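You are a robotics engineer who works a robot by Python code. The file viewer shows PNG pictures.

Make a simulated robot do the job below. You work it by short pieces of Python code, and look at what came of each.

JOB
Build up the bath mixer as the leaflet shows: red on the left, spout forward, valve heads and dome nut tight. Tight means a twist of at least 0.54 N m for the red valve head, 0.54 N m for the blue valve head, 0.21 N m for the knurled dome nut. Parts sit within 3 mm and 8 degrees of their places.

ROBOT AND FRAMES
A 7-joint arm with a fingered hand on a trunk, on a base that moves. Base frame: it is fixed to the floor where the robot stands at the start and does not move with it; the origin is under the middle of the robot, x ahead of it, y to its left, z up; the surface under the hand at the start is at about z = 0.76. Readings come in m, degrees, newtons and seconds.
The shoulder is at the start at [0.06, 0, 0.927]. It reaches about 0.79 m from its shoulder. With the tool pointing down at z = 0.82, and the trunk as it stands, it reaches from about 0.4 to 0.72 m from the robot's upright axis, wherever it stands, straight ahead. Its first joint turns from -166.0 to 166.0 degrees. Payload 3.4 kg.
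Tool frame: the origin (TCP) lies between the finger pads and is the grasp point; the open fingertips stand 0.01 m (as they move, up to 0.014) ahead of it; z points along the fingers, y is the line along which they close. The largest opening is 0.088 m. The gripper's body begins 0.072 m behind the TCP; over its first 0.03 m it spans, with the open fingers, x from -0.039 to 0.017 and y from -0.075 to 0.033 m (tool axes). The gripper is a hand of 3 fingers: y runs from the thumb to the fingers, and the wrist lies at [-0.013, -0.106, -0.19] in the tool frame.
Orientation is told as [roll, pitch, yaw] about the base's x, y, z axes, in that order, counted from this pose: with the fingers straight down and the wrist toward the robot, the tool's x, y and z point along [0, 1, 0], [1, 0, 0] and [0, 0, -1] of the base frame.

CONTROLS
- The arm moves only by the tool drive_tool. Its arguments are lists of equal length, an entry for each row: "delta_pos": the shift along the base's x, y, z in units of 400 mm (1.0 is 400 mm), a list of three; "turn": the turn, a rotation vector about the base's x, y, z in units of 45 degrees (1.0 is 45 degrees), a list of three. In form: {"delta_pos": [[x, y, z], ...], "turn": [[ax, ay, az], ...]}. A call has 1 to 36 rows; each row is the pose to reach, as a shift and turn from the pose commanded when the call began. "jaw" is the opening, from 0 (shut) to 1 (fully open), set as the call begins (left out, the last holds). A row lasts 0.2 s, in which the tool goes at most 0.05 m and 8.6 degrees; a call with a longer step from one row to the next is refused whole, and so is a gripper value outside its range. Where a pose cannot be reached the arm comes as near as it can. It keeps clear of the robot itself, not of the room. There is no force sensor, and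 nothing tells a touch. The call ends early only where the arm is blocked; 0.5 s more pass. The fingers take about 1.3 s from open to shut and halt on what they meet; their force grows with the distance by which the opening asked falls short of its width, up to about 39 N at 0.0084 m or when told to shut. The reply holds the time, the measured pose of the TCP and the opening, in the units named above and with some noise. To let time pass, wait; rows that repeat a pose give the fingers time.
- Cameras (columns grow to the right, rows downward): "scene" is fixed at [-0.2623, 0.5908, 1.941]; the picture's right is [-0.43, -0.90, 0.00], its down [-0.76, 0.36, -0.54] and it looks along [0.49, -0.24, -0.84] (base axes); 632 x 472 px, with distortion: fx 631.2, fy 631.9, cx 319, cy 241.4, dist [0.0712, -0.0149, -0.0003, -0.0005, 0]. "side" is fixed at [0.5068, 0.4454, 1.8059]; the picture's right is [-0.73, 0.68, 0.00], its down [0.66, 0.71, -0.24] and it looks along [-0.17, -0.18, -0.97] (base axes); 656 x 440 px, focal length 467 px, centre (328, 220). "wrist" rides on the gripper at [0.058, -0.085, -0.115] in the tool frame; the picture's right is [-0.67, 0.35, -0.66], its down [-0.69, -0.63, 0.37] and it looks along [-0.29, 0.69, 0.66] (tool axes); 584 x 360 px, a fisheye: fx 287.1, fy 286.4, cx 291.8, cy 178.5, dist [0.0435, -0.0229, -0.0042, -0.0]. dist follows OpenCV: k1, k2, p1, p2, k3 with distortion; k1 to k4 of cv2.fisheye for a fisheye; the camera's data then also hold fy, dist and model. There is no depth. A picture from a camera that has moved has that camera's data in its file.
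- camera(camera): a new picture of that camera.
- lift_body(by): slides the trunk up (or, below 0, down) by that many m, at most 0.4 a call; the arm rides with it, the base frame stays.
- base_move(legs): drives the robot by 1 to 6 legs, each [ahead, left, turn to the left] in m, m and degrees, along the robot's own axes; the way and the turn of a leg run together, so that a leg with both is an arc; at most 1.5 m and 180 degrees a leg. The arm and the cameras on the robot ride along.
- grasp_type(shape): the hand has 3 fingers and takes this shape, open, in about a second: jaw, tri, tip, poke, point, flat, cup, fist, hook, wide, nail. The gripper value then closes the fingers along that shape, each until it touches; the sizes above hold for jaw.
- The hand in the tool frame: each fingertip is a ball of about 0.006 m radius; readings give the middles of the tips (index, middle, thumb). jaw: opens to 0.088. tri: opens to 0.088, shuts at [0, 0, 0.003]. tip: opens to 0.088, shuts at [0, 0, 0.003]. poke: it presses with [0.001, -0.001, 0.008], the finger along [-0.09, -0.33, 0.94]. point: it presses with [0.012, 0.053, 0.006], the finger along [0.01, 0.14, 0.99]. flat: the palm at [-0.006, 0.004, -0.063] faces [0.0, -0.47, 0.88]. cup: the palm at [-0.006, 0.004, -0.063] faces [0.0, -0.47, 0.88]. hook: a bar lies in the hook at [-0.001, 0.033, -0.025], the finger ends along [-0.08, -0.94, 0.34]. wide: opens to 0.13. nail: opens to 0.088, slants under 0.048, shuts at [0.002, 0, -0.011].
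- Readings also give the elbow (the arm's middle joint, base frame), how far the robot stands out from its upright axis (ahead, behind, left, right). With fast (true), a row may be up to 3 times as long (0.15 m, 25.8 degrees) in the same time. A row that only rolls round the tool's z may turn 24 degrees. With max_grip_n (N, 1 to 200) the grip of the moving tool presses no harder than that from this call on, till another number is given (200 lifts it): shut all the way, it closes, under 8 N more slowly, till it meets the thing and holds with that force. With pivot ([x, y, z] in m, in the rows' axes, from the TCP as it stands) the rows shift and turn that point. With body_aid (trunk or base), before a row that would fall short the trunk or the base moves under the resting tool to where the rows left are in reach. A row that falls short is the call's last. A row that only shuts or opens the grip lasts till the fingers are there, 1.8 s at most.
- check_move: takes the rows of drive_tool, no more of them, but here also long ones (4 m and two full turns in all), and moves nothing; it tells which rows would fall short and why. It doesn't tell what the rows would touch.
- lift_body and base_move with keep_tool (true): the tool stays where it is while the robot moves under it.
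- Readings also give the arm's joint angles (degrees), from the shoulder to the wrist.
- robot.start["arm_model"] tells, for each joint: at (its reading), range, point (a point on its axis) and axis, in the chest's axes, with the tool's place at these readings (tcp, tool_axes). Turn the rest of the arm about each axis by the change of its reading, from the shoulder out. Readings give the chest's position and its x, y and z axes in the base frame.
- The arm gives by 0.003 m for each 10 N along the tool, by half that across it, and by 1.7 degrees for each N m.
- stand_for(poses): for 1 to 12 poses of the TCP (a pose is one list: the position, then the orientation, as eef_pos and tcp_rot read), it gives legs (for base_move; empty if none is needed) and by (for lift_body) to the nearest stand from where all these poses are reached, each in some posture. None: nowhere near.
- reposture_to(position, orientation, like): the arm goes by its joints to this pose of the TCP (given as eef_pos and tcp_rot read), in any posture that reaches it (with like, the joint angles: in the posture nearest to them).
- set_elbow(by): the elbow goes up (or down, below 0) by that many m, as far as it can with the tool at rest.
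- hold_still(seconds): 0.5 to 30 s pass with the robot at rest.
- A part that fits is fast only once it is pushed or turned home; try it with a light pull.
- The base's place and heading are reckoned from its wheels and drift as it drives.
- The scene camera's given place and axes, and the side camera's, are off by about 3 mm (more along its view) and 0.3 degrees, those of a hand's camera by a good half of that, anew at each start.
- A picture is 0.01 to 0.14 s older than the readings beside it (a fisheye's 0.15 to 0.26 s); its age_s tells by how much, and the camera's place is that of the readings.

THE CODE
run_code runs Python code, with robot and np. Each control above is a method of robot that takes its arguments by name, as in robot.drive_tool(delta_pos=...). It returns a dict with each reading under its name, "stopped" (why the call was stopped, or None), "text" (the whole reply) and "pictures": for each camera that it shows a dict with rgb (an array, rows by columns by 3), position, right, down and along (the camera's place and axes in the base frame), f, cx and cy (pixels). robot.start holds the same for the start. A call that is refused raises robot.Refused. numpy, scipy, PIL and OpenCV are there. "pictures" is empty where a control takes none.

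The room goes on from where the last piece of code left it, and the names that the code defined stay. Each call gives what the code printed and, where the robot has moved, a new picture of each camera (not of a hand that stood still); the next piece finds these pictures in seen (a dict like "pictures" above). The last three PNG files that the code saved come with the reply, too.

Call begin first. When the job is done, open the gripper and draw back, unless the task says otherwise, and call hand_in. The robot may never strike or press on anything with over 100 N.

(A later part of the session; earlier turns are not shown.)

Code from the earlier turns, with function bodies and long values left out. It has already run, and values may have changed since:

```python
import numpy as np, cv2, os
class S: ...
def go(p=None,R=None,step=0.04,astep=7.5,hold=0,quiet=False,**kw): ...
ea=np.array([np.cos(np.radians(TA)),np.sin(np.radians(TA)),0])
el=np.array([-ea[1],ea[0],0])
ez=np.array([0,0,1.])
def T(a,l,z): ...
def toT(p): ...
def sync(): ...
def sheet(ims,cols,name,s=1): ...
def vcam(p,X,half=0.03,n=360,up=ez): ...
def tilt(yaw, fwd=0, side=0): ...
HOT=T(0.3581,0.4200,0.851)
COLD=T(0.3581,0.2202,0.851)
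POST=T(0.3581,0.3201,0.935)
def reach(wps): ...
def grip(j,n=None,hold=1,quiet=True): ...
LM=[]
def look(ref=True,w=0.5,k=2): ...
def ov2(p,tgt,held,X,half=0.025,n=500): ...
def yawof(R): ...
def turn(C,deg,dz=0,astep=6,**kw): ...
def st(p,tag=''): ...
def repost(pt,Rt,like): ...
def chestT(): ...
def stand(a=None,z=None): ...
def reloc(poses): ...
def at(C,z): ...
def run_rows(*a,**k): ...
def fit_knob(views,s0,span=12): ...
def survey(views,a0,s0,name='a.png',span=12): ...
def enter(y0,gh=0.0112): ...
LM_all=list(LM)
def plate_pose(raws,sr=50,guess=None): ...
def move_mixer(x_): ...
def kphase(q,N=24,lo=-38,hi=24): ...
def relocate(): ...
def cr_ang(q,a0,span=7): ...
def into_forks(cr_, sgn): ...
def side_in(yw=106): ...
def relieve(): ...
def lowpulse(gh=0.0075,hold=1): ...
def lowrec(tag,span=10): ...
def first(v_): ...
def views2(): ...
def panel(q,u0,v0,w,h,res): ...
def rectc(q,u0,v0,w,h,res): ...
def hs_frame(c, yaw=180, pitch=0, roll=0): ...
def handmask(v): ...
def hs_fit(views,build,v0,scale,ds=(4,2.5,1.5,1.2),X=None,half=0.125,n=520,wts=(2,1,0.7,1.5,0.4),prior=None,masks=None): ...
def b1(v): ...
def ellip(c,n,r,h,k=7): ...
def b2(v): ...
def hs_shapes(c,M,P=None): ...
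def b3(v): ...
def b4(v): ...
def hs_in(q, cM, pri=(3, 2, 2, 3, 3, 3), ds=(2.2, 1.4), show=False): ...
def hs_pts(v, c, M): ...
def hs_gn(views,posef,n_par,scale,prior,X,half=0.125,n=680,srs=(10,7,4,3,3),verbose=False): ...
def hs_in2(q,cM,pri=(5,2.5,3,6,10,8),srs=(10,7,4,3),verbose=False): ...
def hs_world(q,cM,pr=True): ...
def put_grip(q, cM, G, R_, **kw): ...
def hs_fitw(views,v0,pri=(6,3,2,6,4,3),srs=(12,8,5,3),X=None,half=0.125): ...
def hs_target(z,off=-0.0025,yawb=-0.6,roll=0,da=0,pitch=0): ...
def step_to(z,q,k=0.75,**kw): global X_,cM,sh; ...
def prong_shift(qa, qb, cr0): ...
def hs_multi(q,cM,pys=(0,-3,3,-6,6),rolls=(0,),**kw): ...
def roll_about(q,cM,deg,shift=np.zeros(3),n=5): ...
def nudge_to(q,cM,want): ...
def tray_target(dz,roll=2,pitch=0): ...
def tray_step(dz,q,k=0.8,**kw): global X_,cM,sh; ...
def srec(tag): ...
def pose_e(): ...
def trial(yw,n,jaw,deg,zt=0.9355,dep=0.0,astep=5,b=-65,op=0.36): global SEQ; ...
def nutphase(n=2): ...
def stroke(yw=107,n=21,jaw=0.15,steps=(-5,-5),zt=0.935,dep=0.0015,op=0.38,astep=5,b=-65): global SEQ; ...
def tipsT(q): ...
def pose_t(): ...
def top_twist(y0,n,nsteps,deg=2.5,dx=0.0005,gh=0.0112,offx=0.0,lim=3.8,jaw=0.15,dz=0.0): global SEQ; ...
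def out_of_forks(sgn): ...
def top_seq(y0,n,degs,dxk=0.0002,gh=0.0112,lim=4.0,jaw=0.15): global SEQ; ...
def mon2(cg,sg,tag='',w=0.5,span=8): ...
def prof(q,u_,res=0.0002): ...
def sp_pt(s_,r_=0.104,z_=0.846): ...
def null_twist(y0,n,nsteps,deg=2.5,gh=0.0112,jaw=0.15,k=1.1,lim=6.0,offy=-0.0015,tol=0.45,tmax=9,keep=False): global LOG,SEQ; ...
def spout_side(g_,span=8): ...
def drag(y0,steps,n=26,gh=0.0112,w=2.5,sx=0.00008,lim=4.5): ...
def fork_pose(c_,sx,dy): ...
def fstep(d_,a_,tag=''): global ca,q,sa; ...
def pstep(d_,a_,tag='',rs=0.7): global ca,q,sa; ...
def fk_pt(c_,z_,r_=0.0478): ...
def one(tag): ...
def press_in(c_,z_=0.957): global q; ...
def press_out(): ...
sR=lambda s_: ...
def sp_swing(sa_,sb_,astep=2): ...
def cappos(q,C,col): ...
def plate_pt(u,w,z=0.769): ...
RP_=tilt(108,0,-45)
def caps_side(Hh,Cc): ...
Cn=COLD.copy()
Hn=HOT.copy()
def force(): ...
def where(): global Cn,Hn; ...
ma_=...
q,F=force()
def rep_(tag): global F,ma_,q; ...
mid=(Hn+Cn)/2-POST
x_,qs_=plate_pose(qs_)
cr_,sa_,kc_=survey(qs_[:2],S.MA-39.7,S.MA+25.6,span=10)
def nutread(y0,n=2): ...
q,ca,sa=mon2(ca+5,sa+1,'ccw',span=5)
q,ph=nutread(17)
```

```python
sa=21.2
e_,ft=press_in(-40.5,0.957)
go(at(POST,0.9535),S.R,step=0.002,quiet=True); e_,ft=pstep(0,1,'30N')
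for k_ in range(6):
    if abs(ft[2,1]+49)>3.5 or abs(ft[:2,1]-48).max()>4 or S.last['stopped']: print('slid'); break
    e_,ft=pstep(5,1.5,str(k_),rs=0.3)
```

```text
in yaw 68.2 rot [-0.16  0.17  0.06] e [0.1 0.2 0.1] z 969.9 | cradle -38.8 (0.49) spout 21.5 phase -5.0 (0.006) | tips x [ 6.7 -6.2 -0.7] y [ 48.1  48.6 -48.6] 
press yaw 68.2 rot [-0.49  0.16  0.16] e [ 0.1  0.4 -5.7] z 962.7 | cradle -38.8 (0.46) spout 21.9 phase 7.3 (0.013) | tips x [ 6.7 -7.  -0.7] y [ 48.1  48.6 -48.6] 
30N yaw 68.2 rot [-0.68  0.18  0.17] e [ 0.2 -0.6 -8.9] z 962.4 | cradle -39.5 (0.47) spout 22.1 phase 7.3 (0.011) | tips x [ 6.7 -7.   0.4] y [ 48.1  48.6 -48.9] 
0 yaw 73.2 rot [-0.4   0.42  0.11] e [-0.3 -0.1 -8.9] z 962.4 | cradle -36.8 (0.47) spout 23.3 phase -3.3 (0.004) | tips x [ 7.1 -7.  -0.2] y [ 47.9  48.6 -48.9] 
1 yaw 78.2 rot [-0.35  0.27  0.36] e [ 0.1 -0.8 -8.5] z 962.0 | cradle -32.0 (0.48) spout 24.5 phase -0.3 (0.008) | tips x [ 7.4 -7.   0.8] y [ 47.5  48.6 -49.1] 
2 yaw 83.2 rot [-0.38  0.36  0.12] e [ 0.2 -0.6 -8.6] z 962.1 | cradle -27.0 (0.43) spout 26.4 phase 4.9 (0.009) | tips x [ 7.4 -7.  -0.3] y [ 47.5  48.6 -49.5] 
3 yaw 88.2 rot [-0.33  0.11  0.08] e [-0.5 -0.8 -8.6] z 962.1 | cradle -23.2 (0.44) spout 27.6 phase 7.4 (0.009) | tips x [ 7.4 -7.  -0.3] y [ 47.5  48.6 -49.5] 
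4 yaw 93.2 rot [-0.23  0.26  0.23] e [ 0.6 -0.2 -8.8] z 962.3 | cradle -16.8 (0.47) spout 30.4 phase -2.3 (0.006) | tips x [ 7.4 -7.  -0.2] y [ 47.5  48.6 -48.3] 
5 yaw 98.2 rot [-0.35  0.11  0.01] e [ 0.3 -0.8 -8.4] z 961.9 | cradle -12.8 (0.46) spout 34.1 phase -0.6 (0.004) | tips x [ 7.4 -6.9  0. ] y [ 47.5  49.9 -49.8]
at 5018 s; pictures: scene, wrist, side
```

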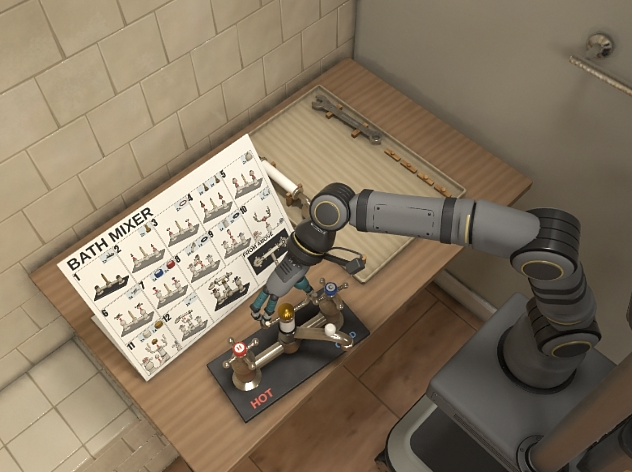

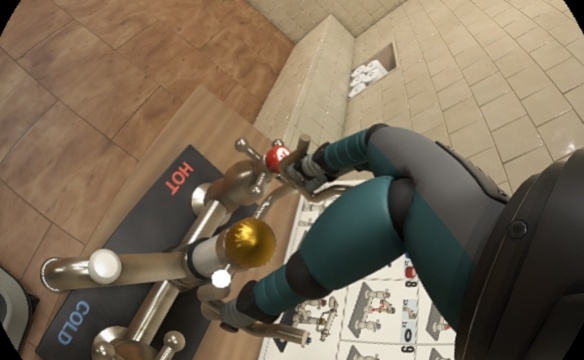

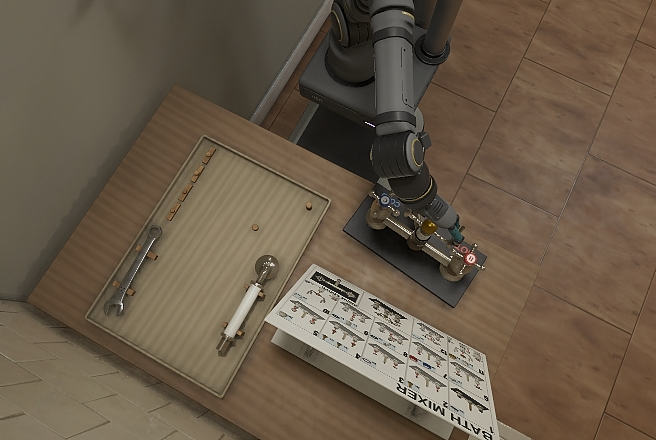

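```python
press_out()
v1,v2=views2(); cr_,sa_,kc_=survey([v1,v2],-11,34,name='b.png'); ca,sa=cr_[0],sa_
oR=lambda s_:tilt(108.7+s_,0,-40)
oP=lambda s_,r_=0.112,z_=0.820:sp_pt(s_,r_,z_)
wps=[(sp_pt(15,0.12,1.04),tilt(115,0,-10)),(oP(sa,0.17,1.0),oR(sa)),(oP(sa,0.16,0.87),oR(sa)),(oP(sa,0.135,0.835),oR(sa))]
ok,tx=reach(wps+[(oP(s_),oR(s_)) for s_ in (sa,20,10,0,-10,-15)]+[(oP(-5,0.16,0.87),oR(-5)),(oP(-5,0.16,1.0),oR(-5))]); print(ok,tx[:300])
if ok:
    grip(0.46,n=15)
    for w_ in wps: go(*w_,quiet=True,step=0.025)
    q=look(); st(q)
    v_=ov2(q,[[(oP(sa,0.112,0.813),0.013,ez),(oP(sa,0.112,0.826),0.013,ez)]],[],oP(sa,0.10,0.84),0.07,700); sheet([v_],1,'a.png')
```

```text
cradle ang -9.9 lean a 0.5 l -0.2 score 0.50
spout ang 36.3 r 79.2 knob z 878.4 score 0.51
True every row is in reach
fingertips at the last pose, as now bent (base frame): [[0.055, 0.413, 0.993], [0.065, 0.416, 1.002], [0.072, 0.366, 0.997]]
 yaw 145.0 e [-1.97 -0.67 -0.42] rot [0.14 0.2  0.13] bottom z 826.4 open 0.0399 lm 9
at 5039 s; pictures: scene, wrist, side, b.png, a.png
```

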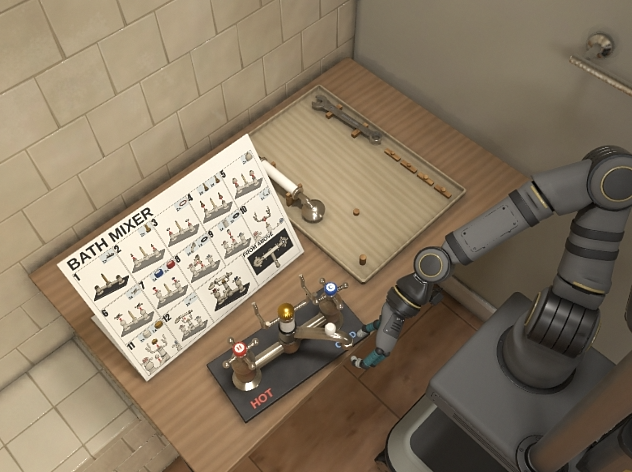

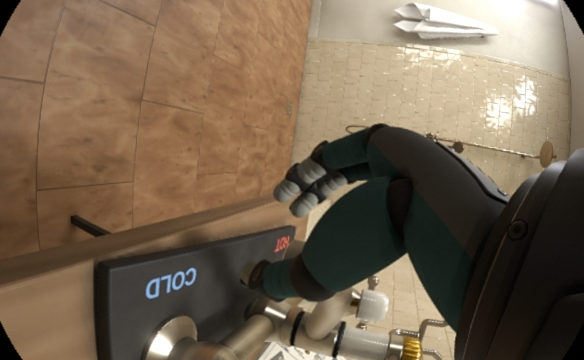

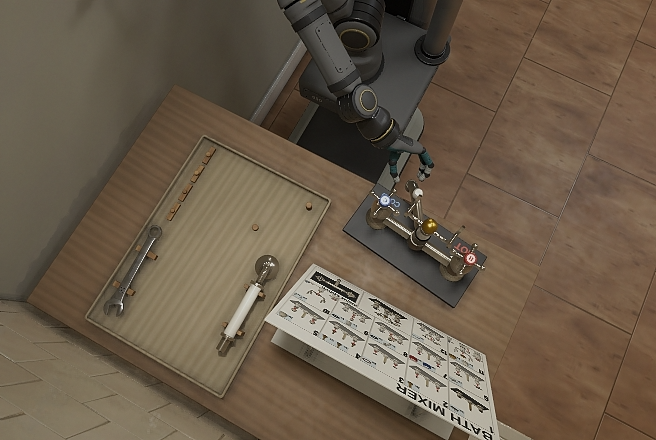

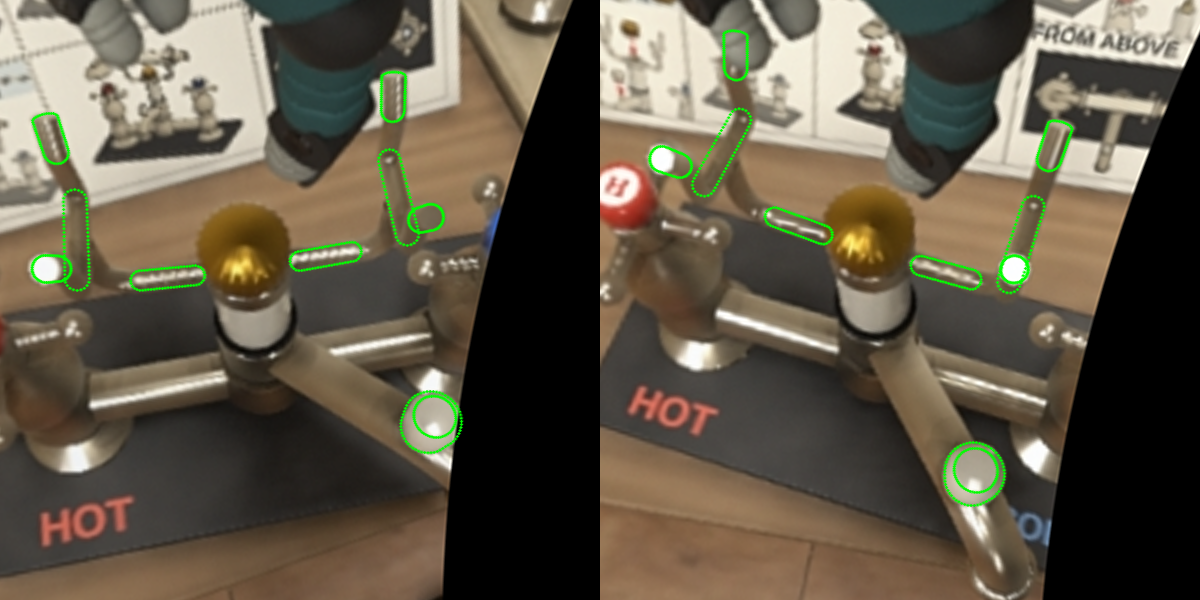

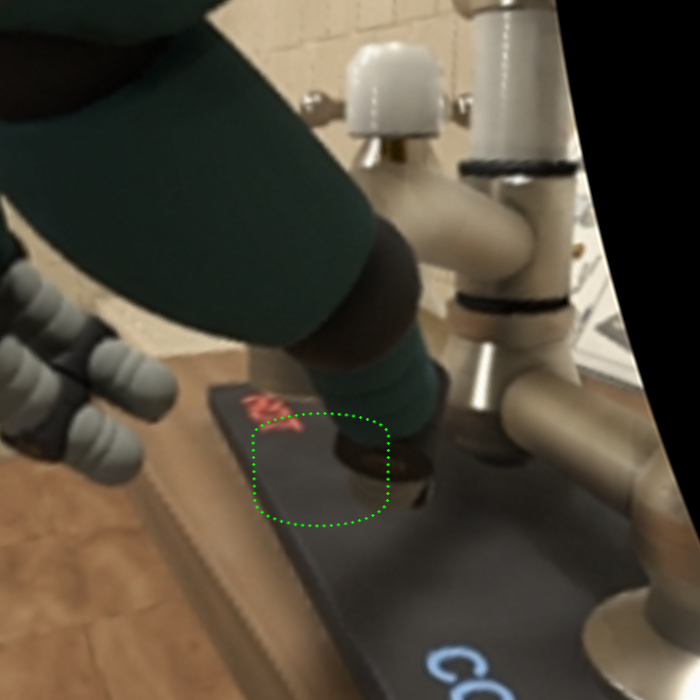

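```python
oP=lambda s_,r_=0.113,z_=0.8415:sp_pt(s_,r_,z_)
go(oP(sa,0.128,0.851),oR(sa),quiet=True,step=0.01); go(oP(sa),oR(sa),quiet=True,step=0.008)
Hn=HOT.copy(); Cn=COLD.copy(); h0,c0_s=caps_side(HOT,COLD); hb=h0-at(HOT,0.908); cb=c0_s-at(COLD,0.908)
Fb=np.mean([force()[1] for _ in range(2)],0); print('bias',Fb.round(0),S.last['fingertips'])
q=look(); ims_=[ov2(q,[[(oP(sa,0.112,0.834),0.013,ez),(oP(sa,0.112,0.847),0.013,ez)]],[],oP(sa,0.10,0.85),0.07,600)]
hs=sa
def ostep(d_):
    global hs
    n_=int(np.ceil(abs(d_)/1.5)); run_rows([(oP(s_),oR(s_)) for s_ in np.linspace(hs,hs+d_,n_+1)[1:]],True); hs+=d_
    rep_('hand %.1f'%hs); ft=np.array(S.last['fingertips'])*1000
    return not (S.last['stopped'] or np.linalg.norm(F)>25 or ft[2,1]<-29.5 or np.linalg.norm((Cn-COLD)[:2])>0.003)
for k_ in range(3):
    if not ostep(-6 if k_==0 else -5): print('halt'); break
q=look(); ims_.append(vcam(q,oP(hs,0.10,0.85),0.07,600)); sheet(ims_,2,'a.png')
```

```text
bias [14.  3. 14.] [[0.0069, 0.0265, 0.0027], [-0.0071, 0.0272, 0.0032], [-0.0004, -0.0262, 0.002]]
hand 30.3 F [ -4.   3. -15.] MA -7.7 cold [0.3345 0.2343] hot [0.3612 0.4324] [[7, 26, 3], [-7, 27, 3], [0, -27, 2]] 
hand 25.3 F [-3. 15. -6.] MA -7.6 cold [0.3345 0.2343] hot [0.3611 0.4332] [[7, 26, 3], [-7, 27, 3], [0, -26, 3]] 
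hand 20.3 F [-4. 12. -4.] MA -7.6 cold [0.3345 0.2342] hot [0.3612 0.4333] [[7, 26, 3], [-7, 27, 3], [0, -26, 4]]
at 5049 s; pictures: scene, wrist, side, a.png
```

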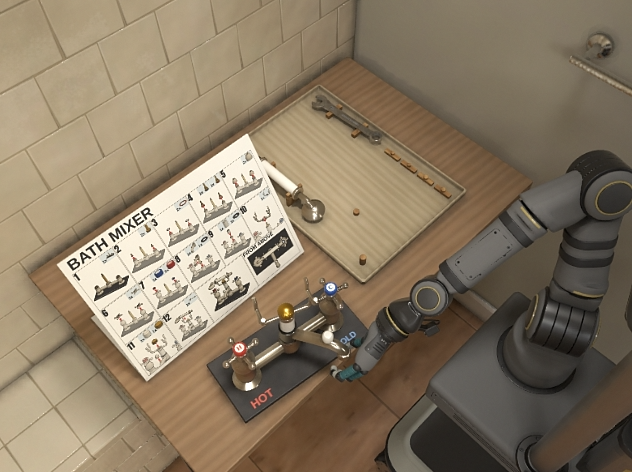

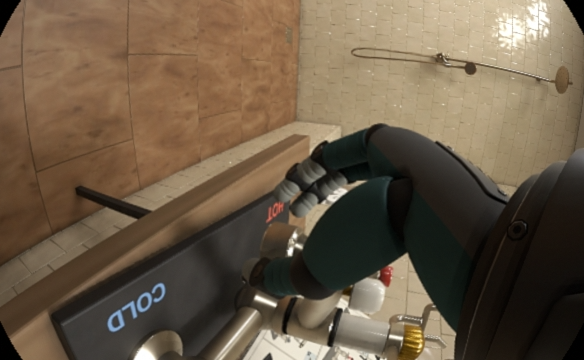

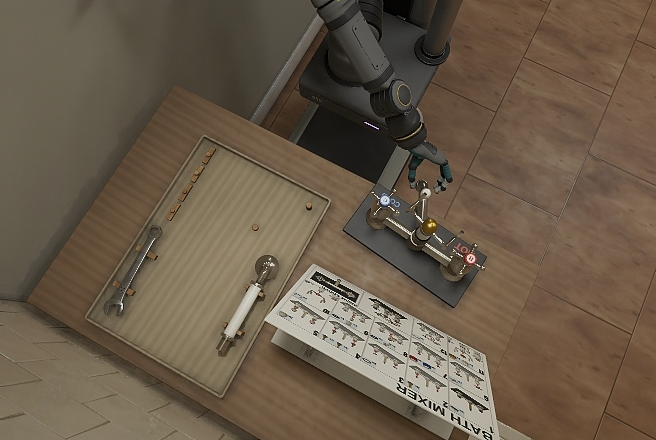

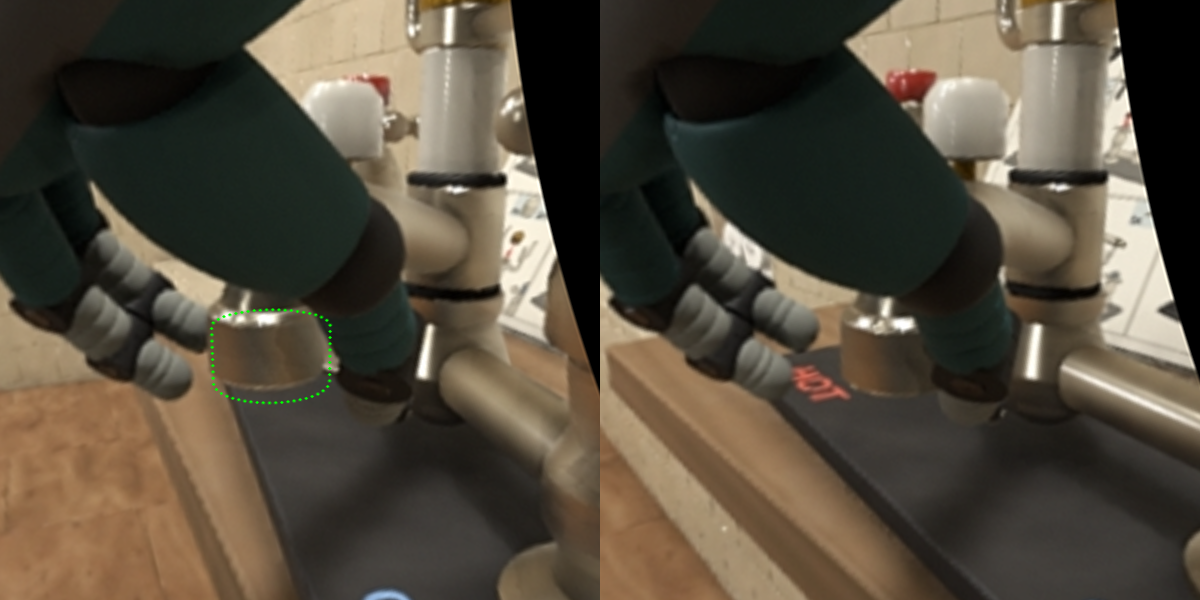

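```python
for k_ in range(3):
    if not ostep(-5): print('halt'); break
def o_out(sgn=-1):
    global hs
    ostep(-sgn*3.5)
    for w_ in [(oP(hs,0.13,0.853),oR(hs)),(oP(hs,0.16,0.88),oR(hs)),(oP(hs,0.17,1.0),oR(hs)),(sp_pt(hs,0.10,1.04),tilt(100,0,-10))]: go(*w_,quiet=True,step=0.025)
    grip(0.42,n=15)
o_out()
v1,v2=views2(); cr_,sa_,kc_=survey([v1,v2],ca-27,hs); ca,sa=cr_[0],sa_
print('rel: cradle %.1f spout %.1f'%(ca-S.MA,sa-S.MA))
q,ph=nutread(round(ca+58))
```

```text
hand 15.3 F [-3. 17. -8.] MA -7.7 cold [0.3346 0.2342] hot [0.3615 0.4334] [[7, 26, 3], [-7, 27, 3], [0, -27, 2]] 
hand 10.3 F [-6.  7. -8.] MA -7.6 cold [0.3347 0.2342] hot [0.3612 0.4327] [[7, 26, 3], [-7, 27, 3], [1, -26, 2]] 
hand 5.3 F [ 6. 17.  3.] MA -7.6 cold [0.3346 0.234 ] hot [0.3611 0.4336] [[7, 26, 3], [-7, 27, 3], [0, -25, 2]] 
hand 8.8 F [  2. -13. -10.] MA -7.6 cold [0.3346 0.2342] hot [0.3612 0.4335] [[7, 26, 3], [-7, 27, 3], [0, -25, 3]] 
cradle ang -34.3 lean a 0.2 l -0.3 score 0.48
spout ang 9.9 r 79.7 knob z 882.6 score 0.81
rel: cradle -26.5 spout 17.7
 t 5069.1 pos [0.2171, 0.4277, 1.0165] rot [0.4, -0.3, 38.1] open 0.0372 err mm [-2.9 -2.4  1.8] deg [ 0.5 -0.1 13.8] q [-164.2, -28.7, -91.7, 85.2, 121.3, -70.3, -124.0] 
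time_s: 5069.1
eef_pos: [0.2171, 0.4277, 1.0165]
tcp_rot: [0.4, -0.3, 38.1]
opening: 0.0372
shape: tri
fingertips: [[0.0076, 0.0244, 0.0032], [-0.0069, 0.0253, 0.0034], [-0.0004, -0.0252, 0.0019]]
joint angles: [-164.2, -28.7, -91.7, 85.2, 121.3, -70.3, -124.0]
elbow: [0.1226, 0.0387, 1.1559]
out of reach, approached as far as the arm can: row 6 (row 6: joint 1 at its end (1 is at the shoulder); short by 0.003 m and 7.0 degrees)
joints allow a turn about the tool's z of: [0.0, -50.0]
trunk travel left (down, up): [-0.403, 0.187]
robot x, y, heading: [-0.0602, -0.0205, 18.8]
stands out: [0.462, 0.269, 0.372, 0.281]
chest position: [-0.0584, -0.0181, 0.9291]
chest axes: [[0.9459, 0.3244, 0.0003], [-0.3244, 0.9459, -0.0009], [-0.0006, 0.0007, 1.0]]
Traceback (most recent call last):
  File "code284", line 2, in enter
    go(at(POST,1.015),tilt(y0),quiet=True)
    ~~^^^^^^^^^^^^^^^^^^^^^^^^^^^^^^^^^^^^
  File "code4", line 41, in go
    return run_rows(rows,quiet,**kw)
  File "code243", line 9, in run_rows
    guard(); return _rr(*a,**k)
                    ~~~^^^^^^^^
  File "code8", line 8, in run_rows
    rep(r); print(r['text']); S.p,S.R=meas(r); raise Stop(str(r['stopped']))
                                               ^^^^^^^^^^^^^^^^^^^^^^^^^^^^^
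Stop: None
at 5069 s; pictures: scene, wrist, side, a.png
```

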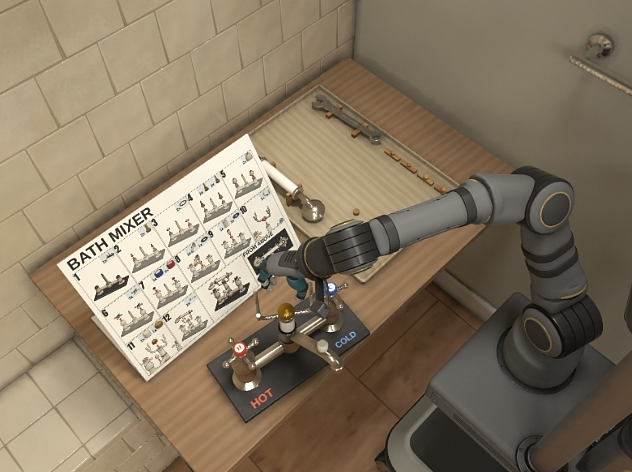

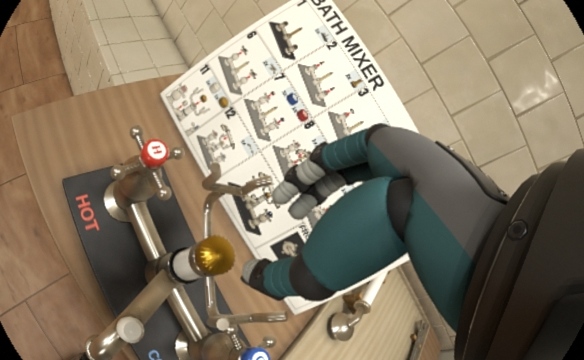

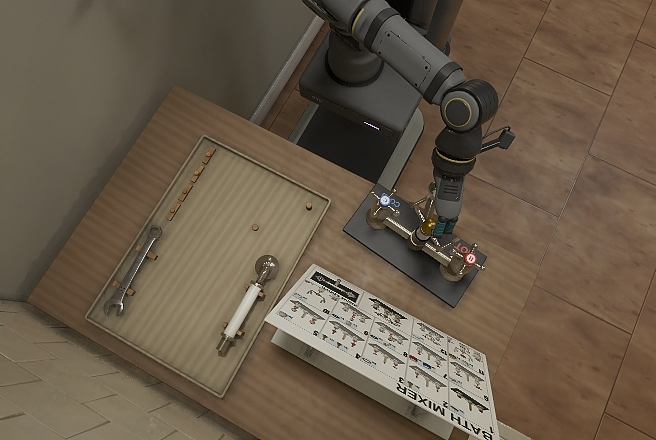

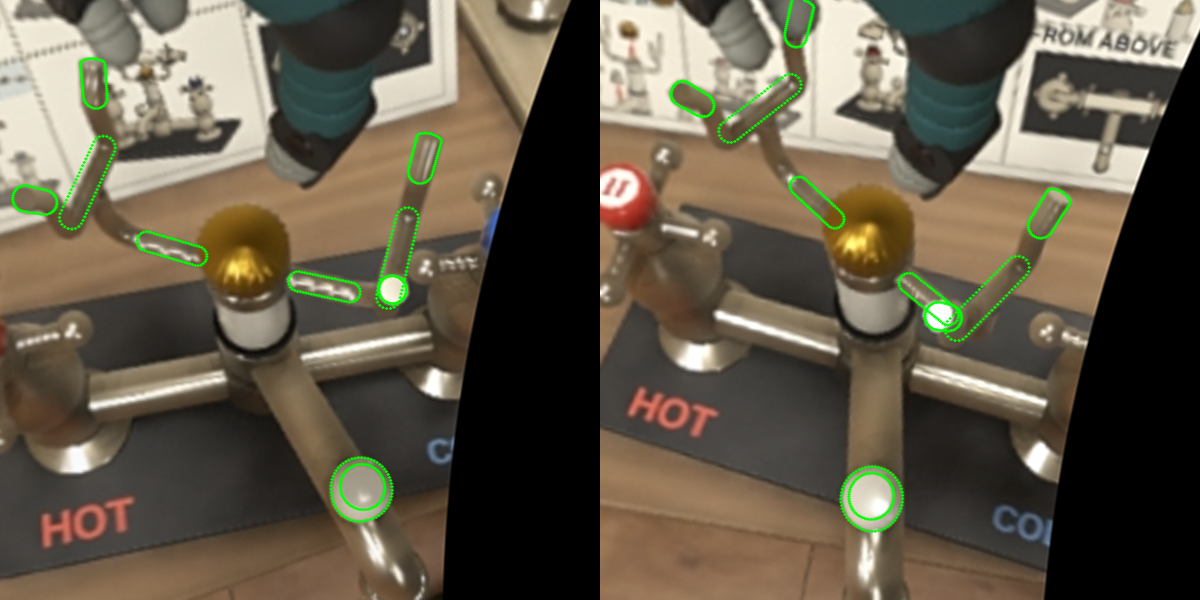

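```python
wps=[(at(POST,1.06),tilt(50)),(T(0.33,0.30,1.16),tilt(70))]
ok,tx=reach(wps); print(ok,tx[:200])
if ok:
    for w_ in wps: go(*w_,quiet=True,step=0.03)
print(S.last['joint angles'])
```

```text
False would fall short: row 1, 2 (row 1: joint 1 at its end (1 is at the shoulder); short by 0.006 m and 2.0 degrees; another posture of the arm reaches the last pose; with body_aid the robot looks for a pl
[-164.2, -28.7, -91.7, 85.2, 121.3, -70.3, -124.0]
at 5069 s; pictures: scene, wrist, side
```

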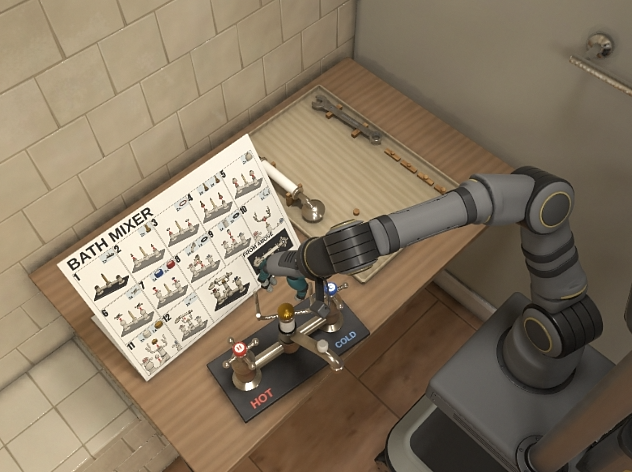

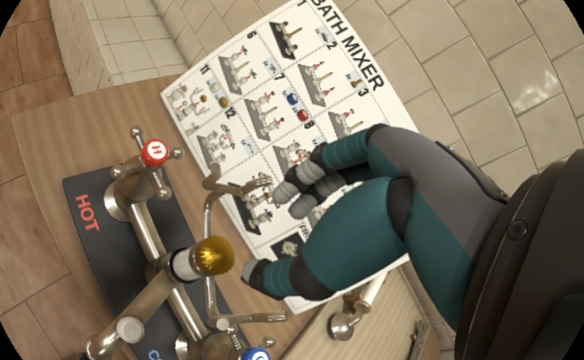

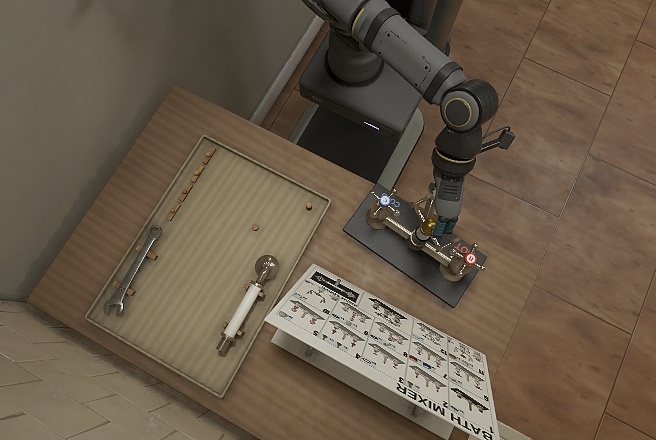

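```python
for nm,wps in [('a',[(at(S.p,1.018),tilt(70)),(at(S.p,1.08),tilt(80)),(T(0.33,0.30,1.16),tilt(90))]),('b',[(at(S.p,1.018)-0.02*ea,tilt(70)),(T(0.28,0.33,1.08),tilt(90)),(T(0.28,0.30,1.16),tilt(100))])]:
    ok,tx=reach(wps); print(nm,ok,tx[:260])
    if ok:
        for w_ in wps: go(*w_,quiet=True,step=0.03)
        break
print(S.last['joint angles'],toT(S.p))
```

```text
a False would fall short: row 2, 3 (row 2: joint 1, 7 at its end (1 is at the shoulder); short by 0.005 m and 1.0 degrees; another posture of the arm reaches the last pose; with body_aid the robot looks for a place from which the rows are in reach)
fingertips at the l
b False would fall short: row 3 (row 3: joint 1, 7 at its end (1 is at the shoulder); short by 0.072 m and 8.0 degrees; another posture of the arm reaches the last pose; with body_aid the robot looks for a place from which the rows are in reach)
fingertips at the last
[-164.2, -28.7, -91.7, 85.2, 121.3, -70.3, -124.0] [0.3438 0.3319 1.0168]
at 5069 s; pictures: scene, wrist, side
```

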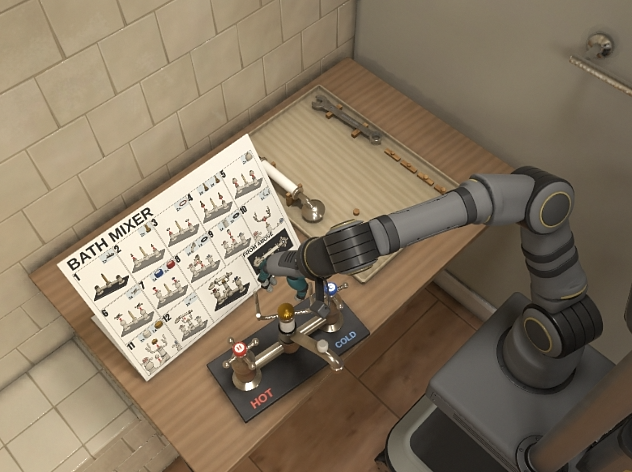

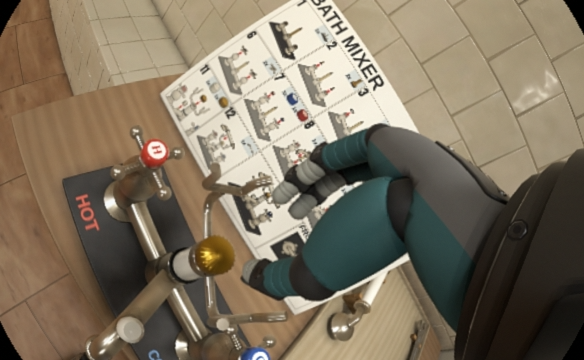

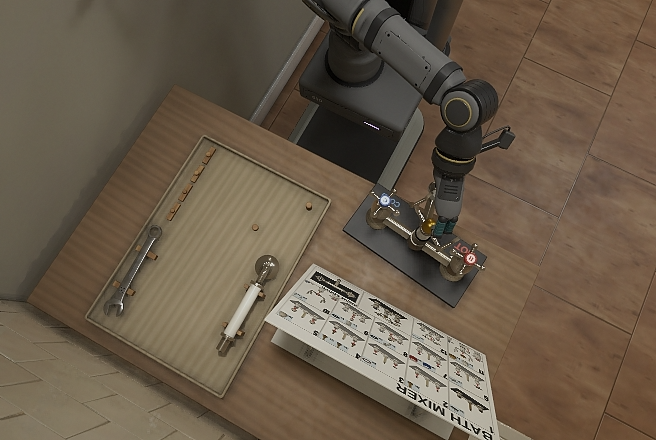

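```python
for w_ in [(at(S.p,1.018)-0.02*ea,tilt(70)),(T(0.28,0.33,1.08),tilt(90))]: go(*w_,quiet=True,step=0.03)
z0_=chestT()[2]; S.last=robot.lift_body(by=0.16); sync(); print(toT(S.p),S.last['stopped'])
repost(T(0.28,0.33,1.24),tilt(75),[-42.3,-3.1,12.7,95.8,1.7,50.3,-1.6]); print(S.last['joint angles'])
go(T(0.30,0.33,1.24),tilt(60),quiet=True)
S.last=robot.lift_body(by=float(z0_-chestT()[2])); sync(); print(toT(S.p),S.last['joint angles'],chestT())
reloc([(at(POST,1.04),tilt(45)),(at(POST,1.04),tilt(20)),(at(POST,1.04)+0.03*ea-0.05*el,tilt(30))])
q,ph=nutread(round(ca+58)); print(S.last['joint angles'])
```

```text
[0.2799 0.3307 1.2407] None
 t 5078.1 pos [0.1583, 0.4053, 1.2393] rot [-0.1, 0.2, 75.1] open 0.0376 err mm [ 0.9  0.2 -0.4] deg [-0.2 -0.  -0.2] q [-43.3, -0.8, 1.8, 82.4, 7.5, 62.4, -12.4] 
[0.0118, 0.0274, 1.3511]
[-43.3, -0.8, 1.8, 82.4, 7.5, 62.4, -12.4]
[0.3002 0.3306 1.0822] [-39.1, 1.1, 8.6, 80.3, -4.7, 61.9, 7.1] [-0.0625  0.0002  0.933 ]
93 0.035 [-0.5  0.6 -0.5] [-0.01 -0.15 -0.07]
133 0.036 [-1.1  0.4 -0.1] [ 0.03 -0.14 -0.09]
144 0.04 [-0.3  0.9 -1. ] [-0.02 -0.12  0.08]
G [ 0.      0.     -0.3428] g [-0.0011 -0.0011 -0.0003] chest T [-0.0629  0.0012  0.9325]
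open: nut z 926.67 x 0.3 s 0.58
nut phase [6.83 6.8  6.92] => -6.47 deg short of the old stop
[-45.3, 11.2, 7.2, 79.8, -30.1, 64.8, 53.5]
at 5093 s; pictures: scene, wrist, side
```

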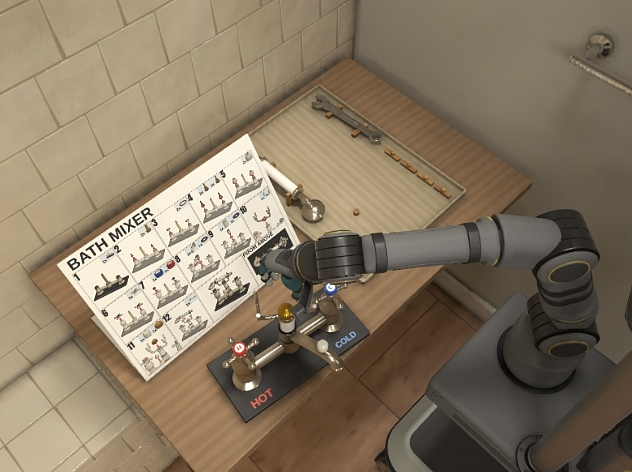

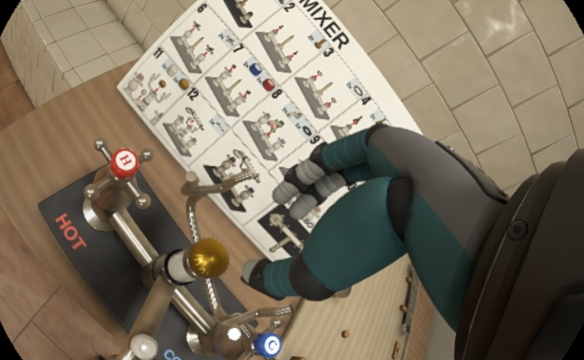

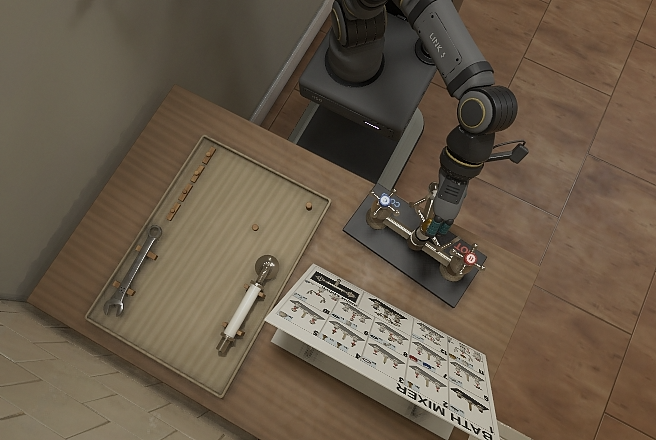

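```python
S.sa=sa
ok,tx=reach([(at(POST,0.957),tilt(y_)) for y_ in np.arange(75,170,10)]); print(ok,tx[:100])
q,ca,sa=into_forks(ca,1)
for k_ in range(8):
    turn(at(POST,0),5.7,astep=2); q,ca,sa=mon2(yawof(S.R)-112,sa+2,'%d'%k_,span=5)
```

```text
True every row is in reach
fingertips at the last pose, as now bent (base frame): [[0.196, 0.427, 0.954],
in yaw 74.4 lag 0.00 (read 0.01 -> 0.01) tilt [-0.33  0.06] e [-0.2  0.9 -1. ] | cradle -34.6 (0.44) spout 10.6 phase -7.2 (0.008) | tips x [ 7.7 -6.6 -0.6] y [ 47.2  47.7 -48.9]
off yaw 78.0 lag -0.15 (read -0.19 -> -0.19) tilt [-0.33  0.1 ] e [ 0.4  0.2 -0.3] | cradle -34.1 (0.44) spout 11.4 phase 7.4 (0.008) | tips x [ 7.7 -6.6 -0.6] y [ 47.2  47.7 -48.9]
0 yaw 83.7 lag 0.18 lm 28 | cradle -27.6 (0.43) spout 14.3 phase -0.6 (0.012) | tips x [ 7.1 -6.6 -0.6] 
1 yaw 89.4 lag -0.01 lm 29 | cradle -21.1 (0.46) spout 16.3 phase 4.2 (0.009) | tips x [ 7.1 -6.6 -0.6] 
2 yaw 95.1 lag -0.12 lm 34 | cradle -17.4 (0.47) spout 18.6 phase -4.6 (0.004) | tips x [ 7.1 -6.6 -0.6] 
3 yaw 100.8 lag 0.07 lm 34 | cradle -11.0 (0.46) spout 20.7 phase 0.8 (0.011) | tips x [ 7.1 -6.6 -0.6] 
4 yaw 106.5 lag -0.06 lm 32 | cradle -7.0 (0.45) spout 22.7 phase 5.3 (0.017) | tips x [ 7.1 -6.6 -0.6] 
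5 yaw 112.2 lag 0.02 lm 36 | cradle 1.2 (0.45) spout 24.8 phase -4.2 (0.015) | tips x [ 7.1 -6.6 -0.6] 
6 yaw 117.9 lag -0.11 lm 34 | cradle 7.1 (0.48) spout 26.8 phase 1.4 (0.007) | tips x [ 7.1 -6.6 -0.6] 
7 yaw 123.6 lag -0.01 lm 38 | cradle 12.8 (0.47) spout 29.4 phase -5.5 (0.012) | tips x [ 7.1 -6.6 -0.6]
at 5115 s; pictures: scene, wrist, side
```

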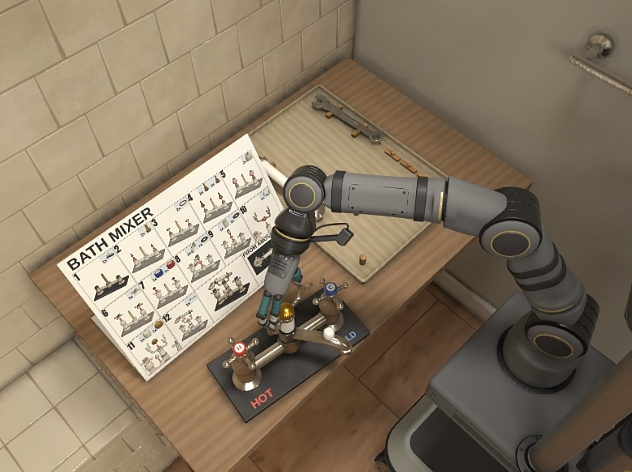

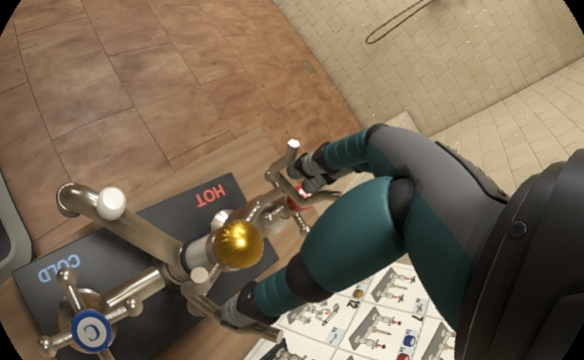

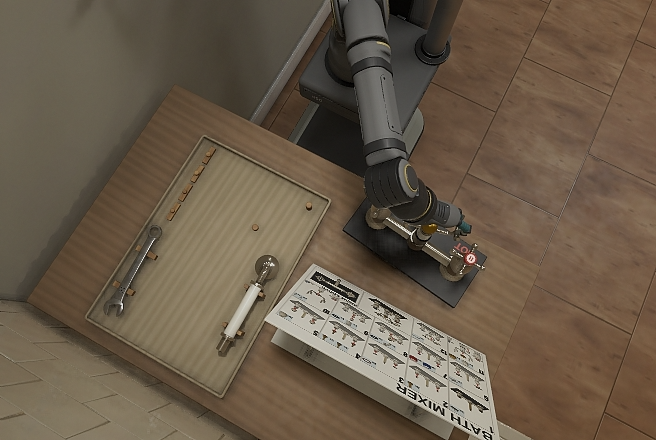

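```python
go(*fork_pose(12.5,0,0),quiet=True,step=0.002,astep=2)
go(at(POST,0.9558),S.R,step=0.003,quiet=True); e_,ft=pstep(0,1,'press')
for k_ in range(7):
    if abs(ft[2,1]+49)>3.5 or abs(ft[:2,1]-48).max()>4 or S.last['stopped']: print('slid'); break
    if sa>46: print('spout far'); break
    e_,ft=pstep(6,1.5,str(k_),rs=0.4)
```

```text
press yaw 121.2 rot [ 0.31  0.15 -0.15] e [ 1.2  1.6 -6.4] z 962.2 | cradle 15.5 (0.51) spout 30.2 phase -5.2 (0.011) | tips x [ 7.7 -7.4 -0.6] y [ 48.2  49.  -48.9] 
0 yaw 127.2 rot [0.27 0.08 0.01] e [ 0.9  1.6 -6.6] z 962.4 | cradle 20.7 (0.51) spout 30.8 phase -1.0 (0.021) | tips x [ 7.7 -7.4 -0.6] y [ 48.2  49.  -48.9] 
1 yaw 133.2 rot [0.04 0.35 0.15] e [ 0.7  2.4 -6.6] z 962.4 | cradle 25.7 (0.46) spout 32.6 phase 3.5 (0.017) | tips x [ 8.6 -7.4 -0.6] y [ 48.7  49.  -48.9] 
2 yaw 139.2 rot [0.23 0.46 0.33] e [ 0.9  1.6 -6.6] z 962.4 | cradle 30.0 (0.44) spout 35.1 phase -6.7 (0.011) | tips x [ 8.1 -7.4 -0.6] y [ 47.3  49.  -48.9] 
3 yaw 145.2 rot [ 0.29  0.3  -0.04] e [ 0.9  2.9 -6.1] z 961.9 | cradle 35.7 (0.43) spout 39.4 phase -0.4 (0.013) | tips x [ 7.7 -7.4  0.5] y [ 48.4  49.  -48. ] 
4 yaw 151.2 rot [ 0.16  0.15 -0.13] e [ 1.1  3.7 -5.2] z 961.0 | cradle 45.7 (0.42) spout 43.4 phase 1.9 (0.009) | tips x [ 8.5 -7.4  0.8] y [ 47.7  49.  -48.4] 
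5 yaw 157.2 rot [ 0.31  0.34 -0.01] e [-0.4  4.4 -5.6] z 961.4 | cradle 48.2 (0.40) spout 48.3 phase -4.1 (0.007) | tips x [ 8.5 -7.4  0.8] y [ 47.7  49.  -48.4] 
spout far
at 5142 s; pictures: scene, wrist, side
```

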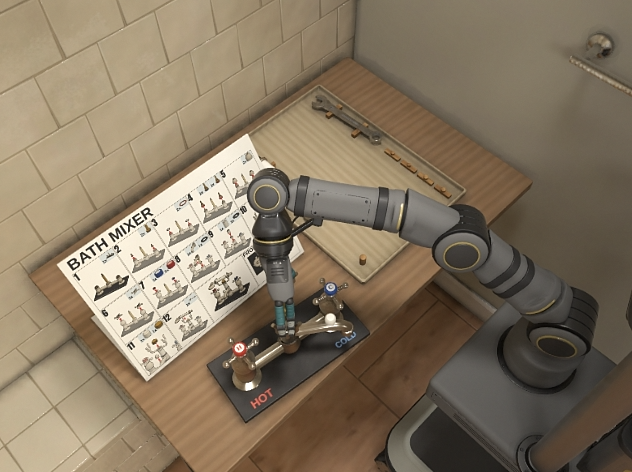

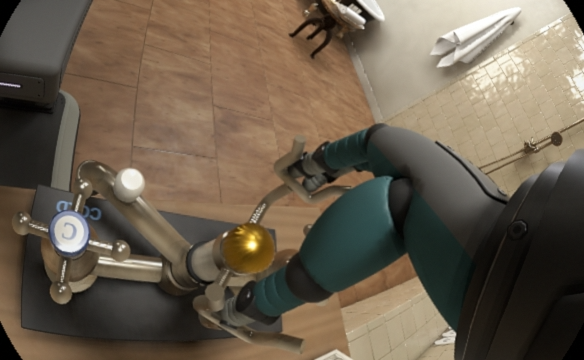

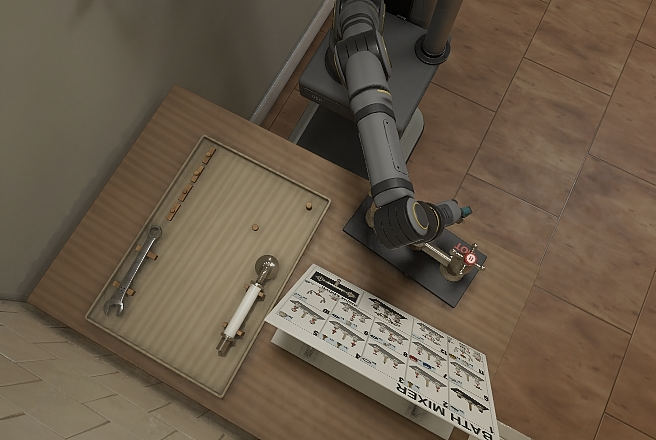

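```python
press_out()
go(at(POST,1.03),tilt(110),quiet=True)
v1,v2=views2(); cr_,sa_,kc_=survey([v1,v2],48,48,name='b.png'); ca=cr_[0]
qk=look(); go(at(POST,1.03)-0.03*ea-0.04*el,tilt(95),quiet=True); qk=look(); sa,_=fit_knob([v2,qk],48,6); print(S.last['joint angles'])
hs=sa-1
wps=[(sp_pt(25,0.12,1.05),tilt(125,0,-10)),(oP(hs,0.17,1.0),oR(hs)),(oP(hs,0.165,0.885),oR(hs)),(oP(hs,0.14,0.86),oR(hs))]
ok,tx=reach(wps+[(oP(s_),oR(s_)) for s_ in (hs,35,20,10,0)]+[(oP(5,0.16,0.88),oR(5)),(oP(5,0.16,1.0),oR(5))]); print(ok,tx[:300])
if ok:
    grip(0.46,n=15)
    for w_ in wps: go(*w_,quiet=True,step=0.025)
    q=look(); st(q)
    sheet([ov2(q,[[(oP(sa,0.112,0.836),0.013,ez),(oP(sa,0.112,0.847),0.013,ez)]],[],oP(sa+8,0.10,0.86),0.08,700)],1,'a.png')
```

```text
t 5147.3 pos [0.2193, 0.4292, 0.997] rot [0.2, 0.3, 157.6] open 0.0805 err mm [ -1.3  -0.2 -21.3] deg [-0.3 -0.2  0.1] q [-28.7, 56.6, 24.6, 13.6, 17.9, 114.9, -87.8] 
time_s: 5147.3
eef_pos: [0.2193, 0.4292, 0.997]
tcp_rot: [0.2, 0.3, 157.6]
opening: 0.0805
shape: tri
fingertips: [[0.0069, 0.0481, 0.003], [-0.007, 0.0477, 0.003], [0.0008, -0.0484, 0.0012]]
joint angles: [-28.7, 56.6, 24.6, 13.6, 17.9, 114.9, -87.8]
elbow: [0.1468, 0.1839, 1.0478]
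out of reach, approached as far as the arm can: row 3 (row 3: joint 6 at its end (1 is at the shoulder); short by 0.008 m and 0.0 degrees)
joints allow a turn about the tool's z of: [0.0, 0.0]
trunk travel left (down, up): [-0.405, 0.185]
robot x, y, heading: [-0.0602, -0.0204, 18.8]
stands out: [0.556, 0.269, 0.387, 0.281]
chest position: [-0.0585, -0.0175, 0.9303]
chest axes: [[0.9459, 0.3244, 0.0], [-0.3244, 0.9459, -0.0011], [-0.0004, 0.001, 1.0]]
Traceback (most recent call last):
  File "code524", line 10, in press_out
    go(at(POST,0.970),S.R,step=0.004,quiet=True); go(at(POST,1.018),S.R,step=0.015,quiet=True); grip(0.42,n=15)
                                                  ~~^^^^^^^^^^^^^^^^^^^^^^^^^^^^^^^^^^^^^^^^^^
  File "code4", line 41, in go
    return run_rows(rows,quiet,**kw)
  File "code243", line 9, in run_rows
    guard(); return _rr(*a,**k)
                    ~~~^^^^^^^^
  File "code8", line 8, in run_rows
    rep(r); print(r['text']); S.p,S.R=meas(r); raise Stop(str(r['stopped']))
                                               ^^^^^^^^^^^^^^^^^^^^^^^^^^^^^
Stop: None
at 5147 s; pictures: scene, wrist, side
```

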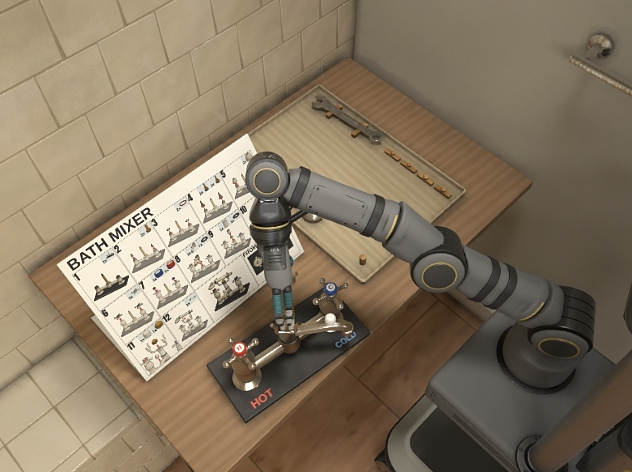

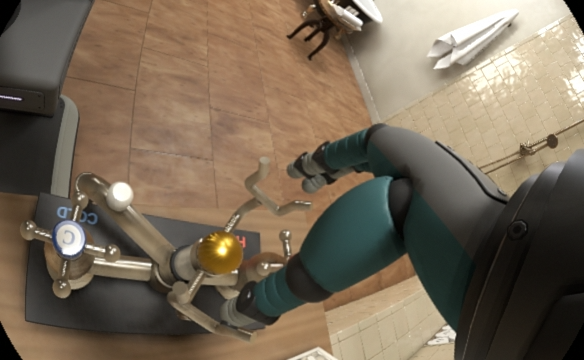

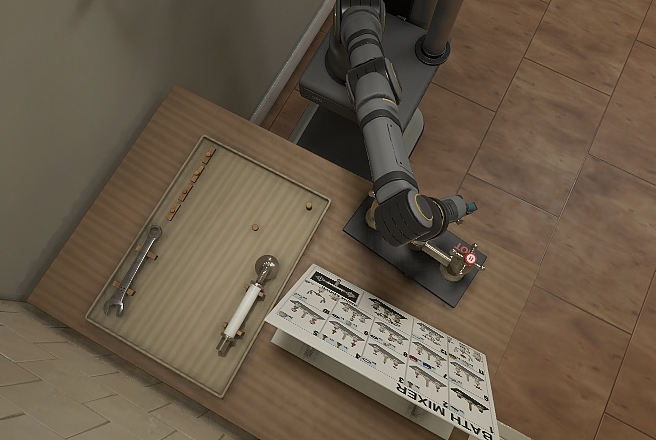

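```python
S.last=robot.lift_body(by=0.04); sync(); grip(0.42,n=15)
go(at(POST,1.03)-0.02*ea,tilt(140),quiet=True); go(at(POST,1.03),tilt(110),quiet=True)
v1,v2=views2(); cr_,sa_,kc_=survey([v1,v2],48,48,name='b.png'); ca=cr_[0]
go(at(POST,1.03)-0.03*ea-0.04*el,tilt(95),quiet=True); qk=look(); sa,_=fit_knob([v2,qk],48,6); print(S.last['joint angles'],chestT())
hs=sa-1
wps=[(sp_pt(25,0.12,1.05),tilt(125,0,-10)),(oP(hs,0.17,1.0),oR(hs)),(oP(hs,0.165,0.885),oR(hs)),(oP(hs,0.14,0.86),oR(hs))]
ok,tx=reach(wps+[(oP(s_),oR(s_)) for s_ in (hs,35,20,10,0)]+[(oP(5,0.16,0.88),oR(5)),(oP(5,0.16,1.0),oR(5))]); print(ok,tx[:300])
if ok:
    grip(0.46,n=15)
    for w_ in wps: go(*w_,quiet=True,step=0.025)
    q=look(); st(q)
    sheet([ov2(q,[[(oP(sa,0.112,0.836),0.013,ez),(oP(sa,0.112,0.847),0.013,ez)]],[],oP(sa+8,0.10,0.86),0.08,700)],1,'a.png')
```

```text
cradle ang 48.6 lean a 0.2 l -0.8 score 0.43
spout ang 49.6 r 79.3 knob z 881.8 score 0.42
spout ang 49.1 r 79.9 knob z 884.3 score 0.56
[-15.3, 2.4, 16.1, 95.7, 29.6, 57.4, -55.5] [-0.0622  0.0002  0.9718]
False would fall short: row 10 (row 10: joint 4 at its end (1 is at the shoulder); short by 0.011 m and 1.0 degrees; another posture of the arm reaches the last pose; with body_aid the robot looks for a place from which the rows are in reach)
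fingertips at the last pose, as now bent (base frame): [[0.061,
at 5161 s; pictures: scene, wrist, side, b.png
```

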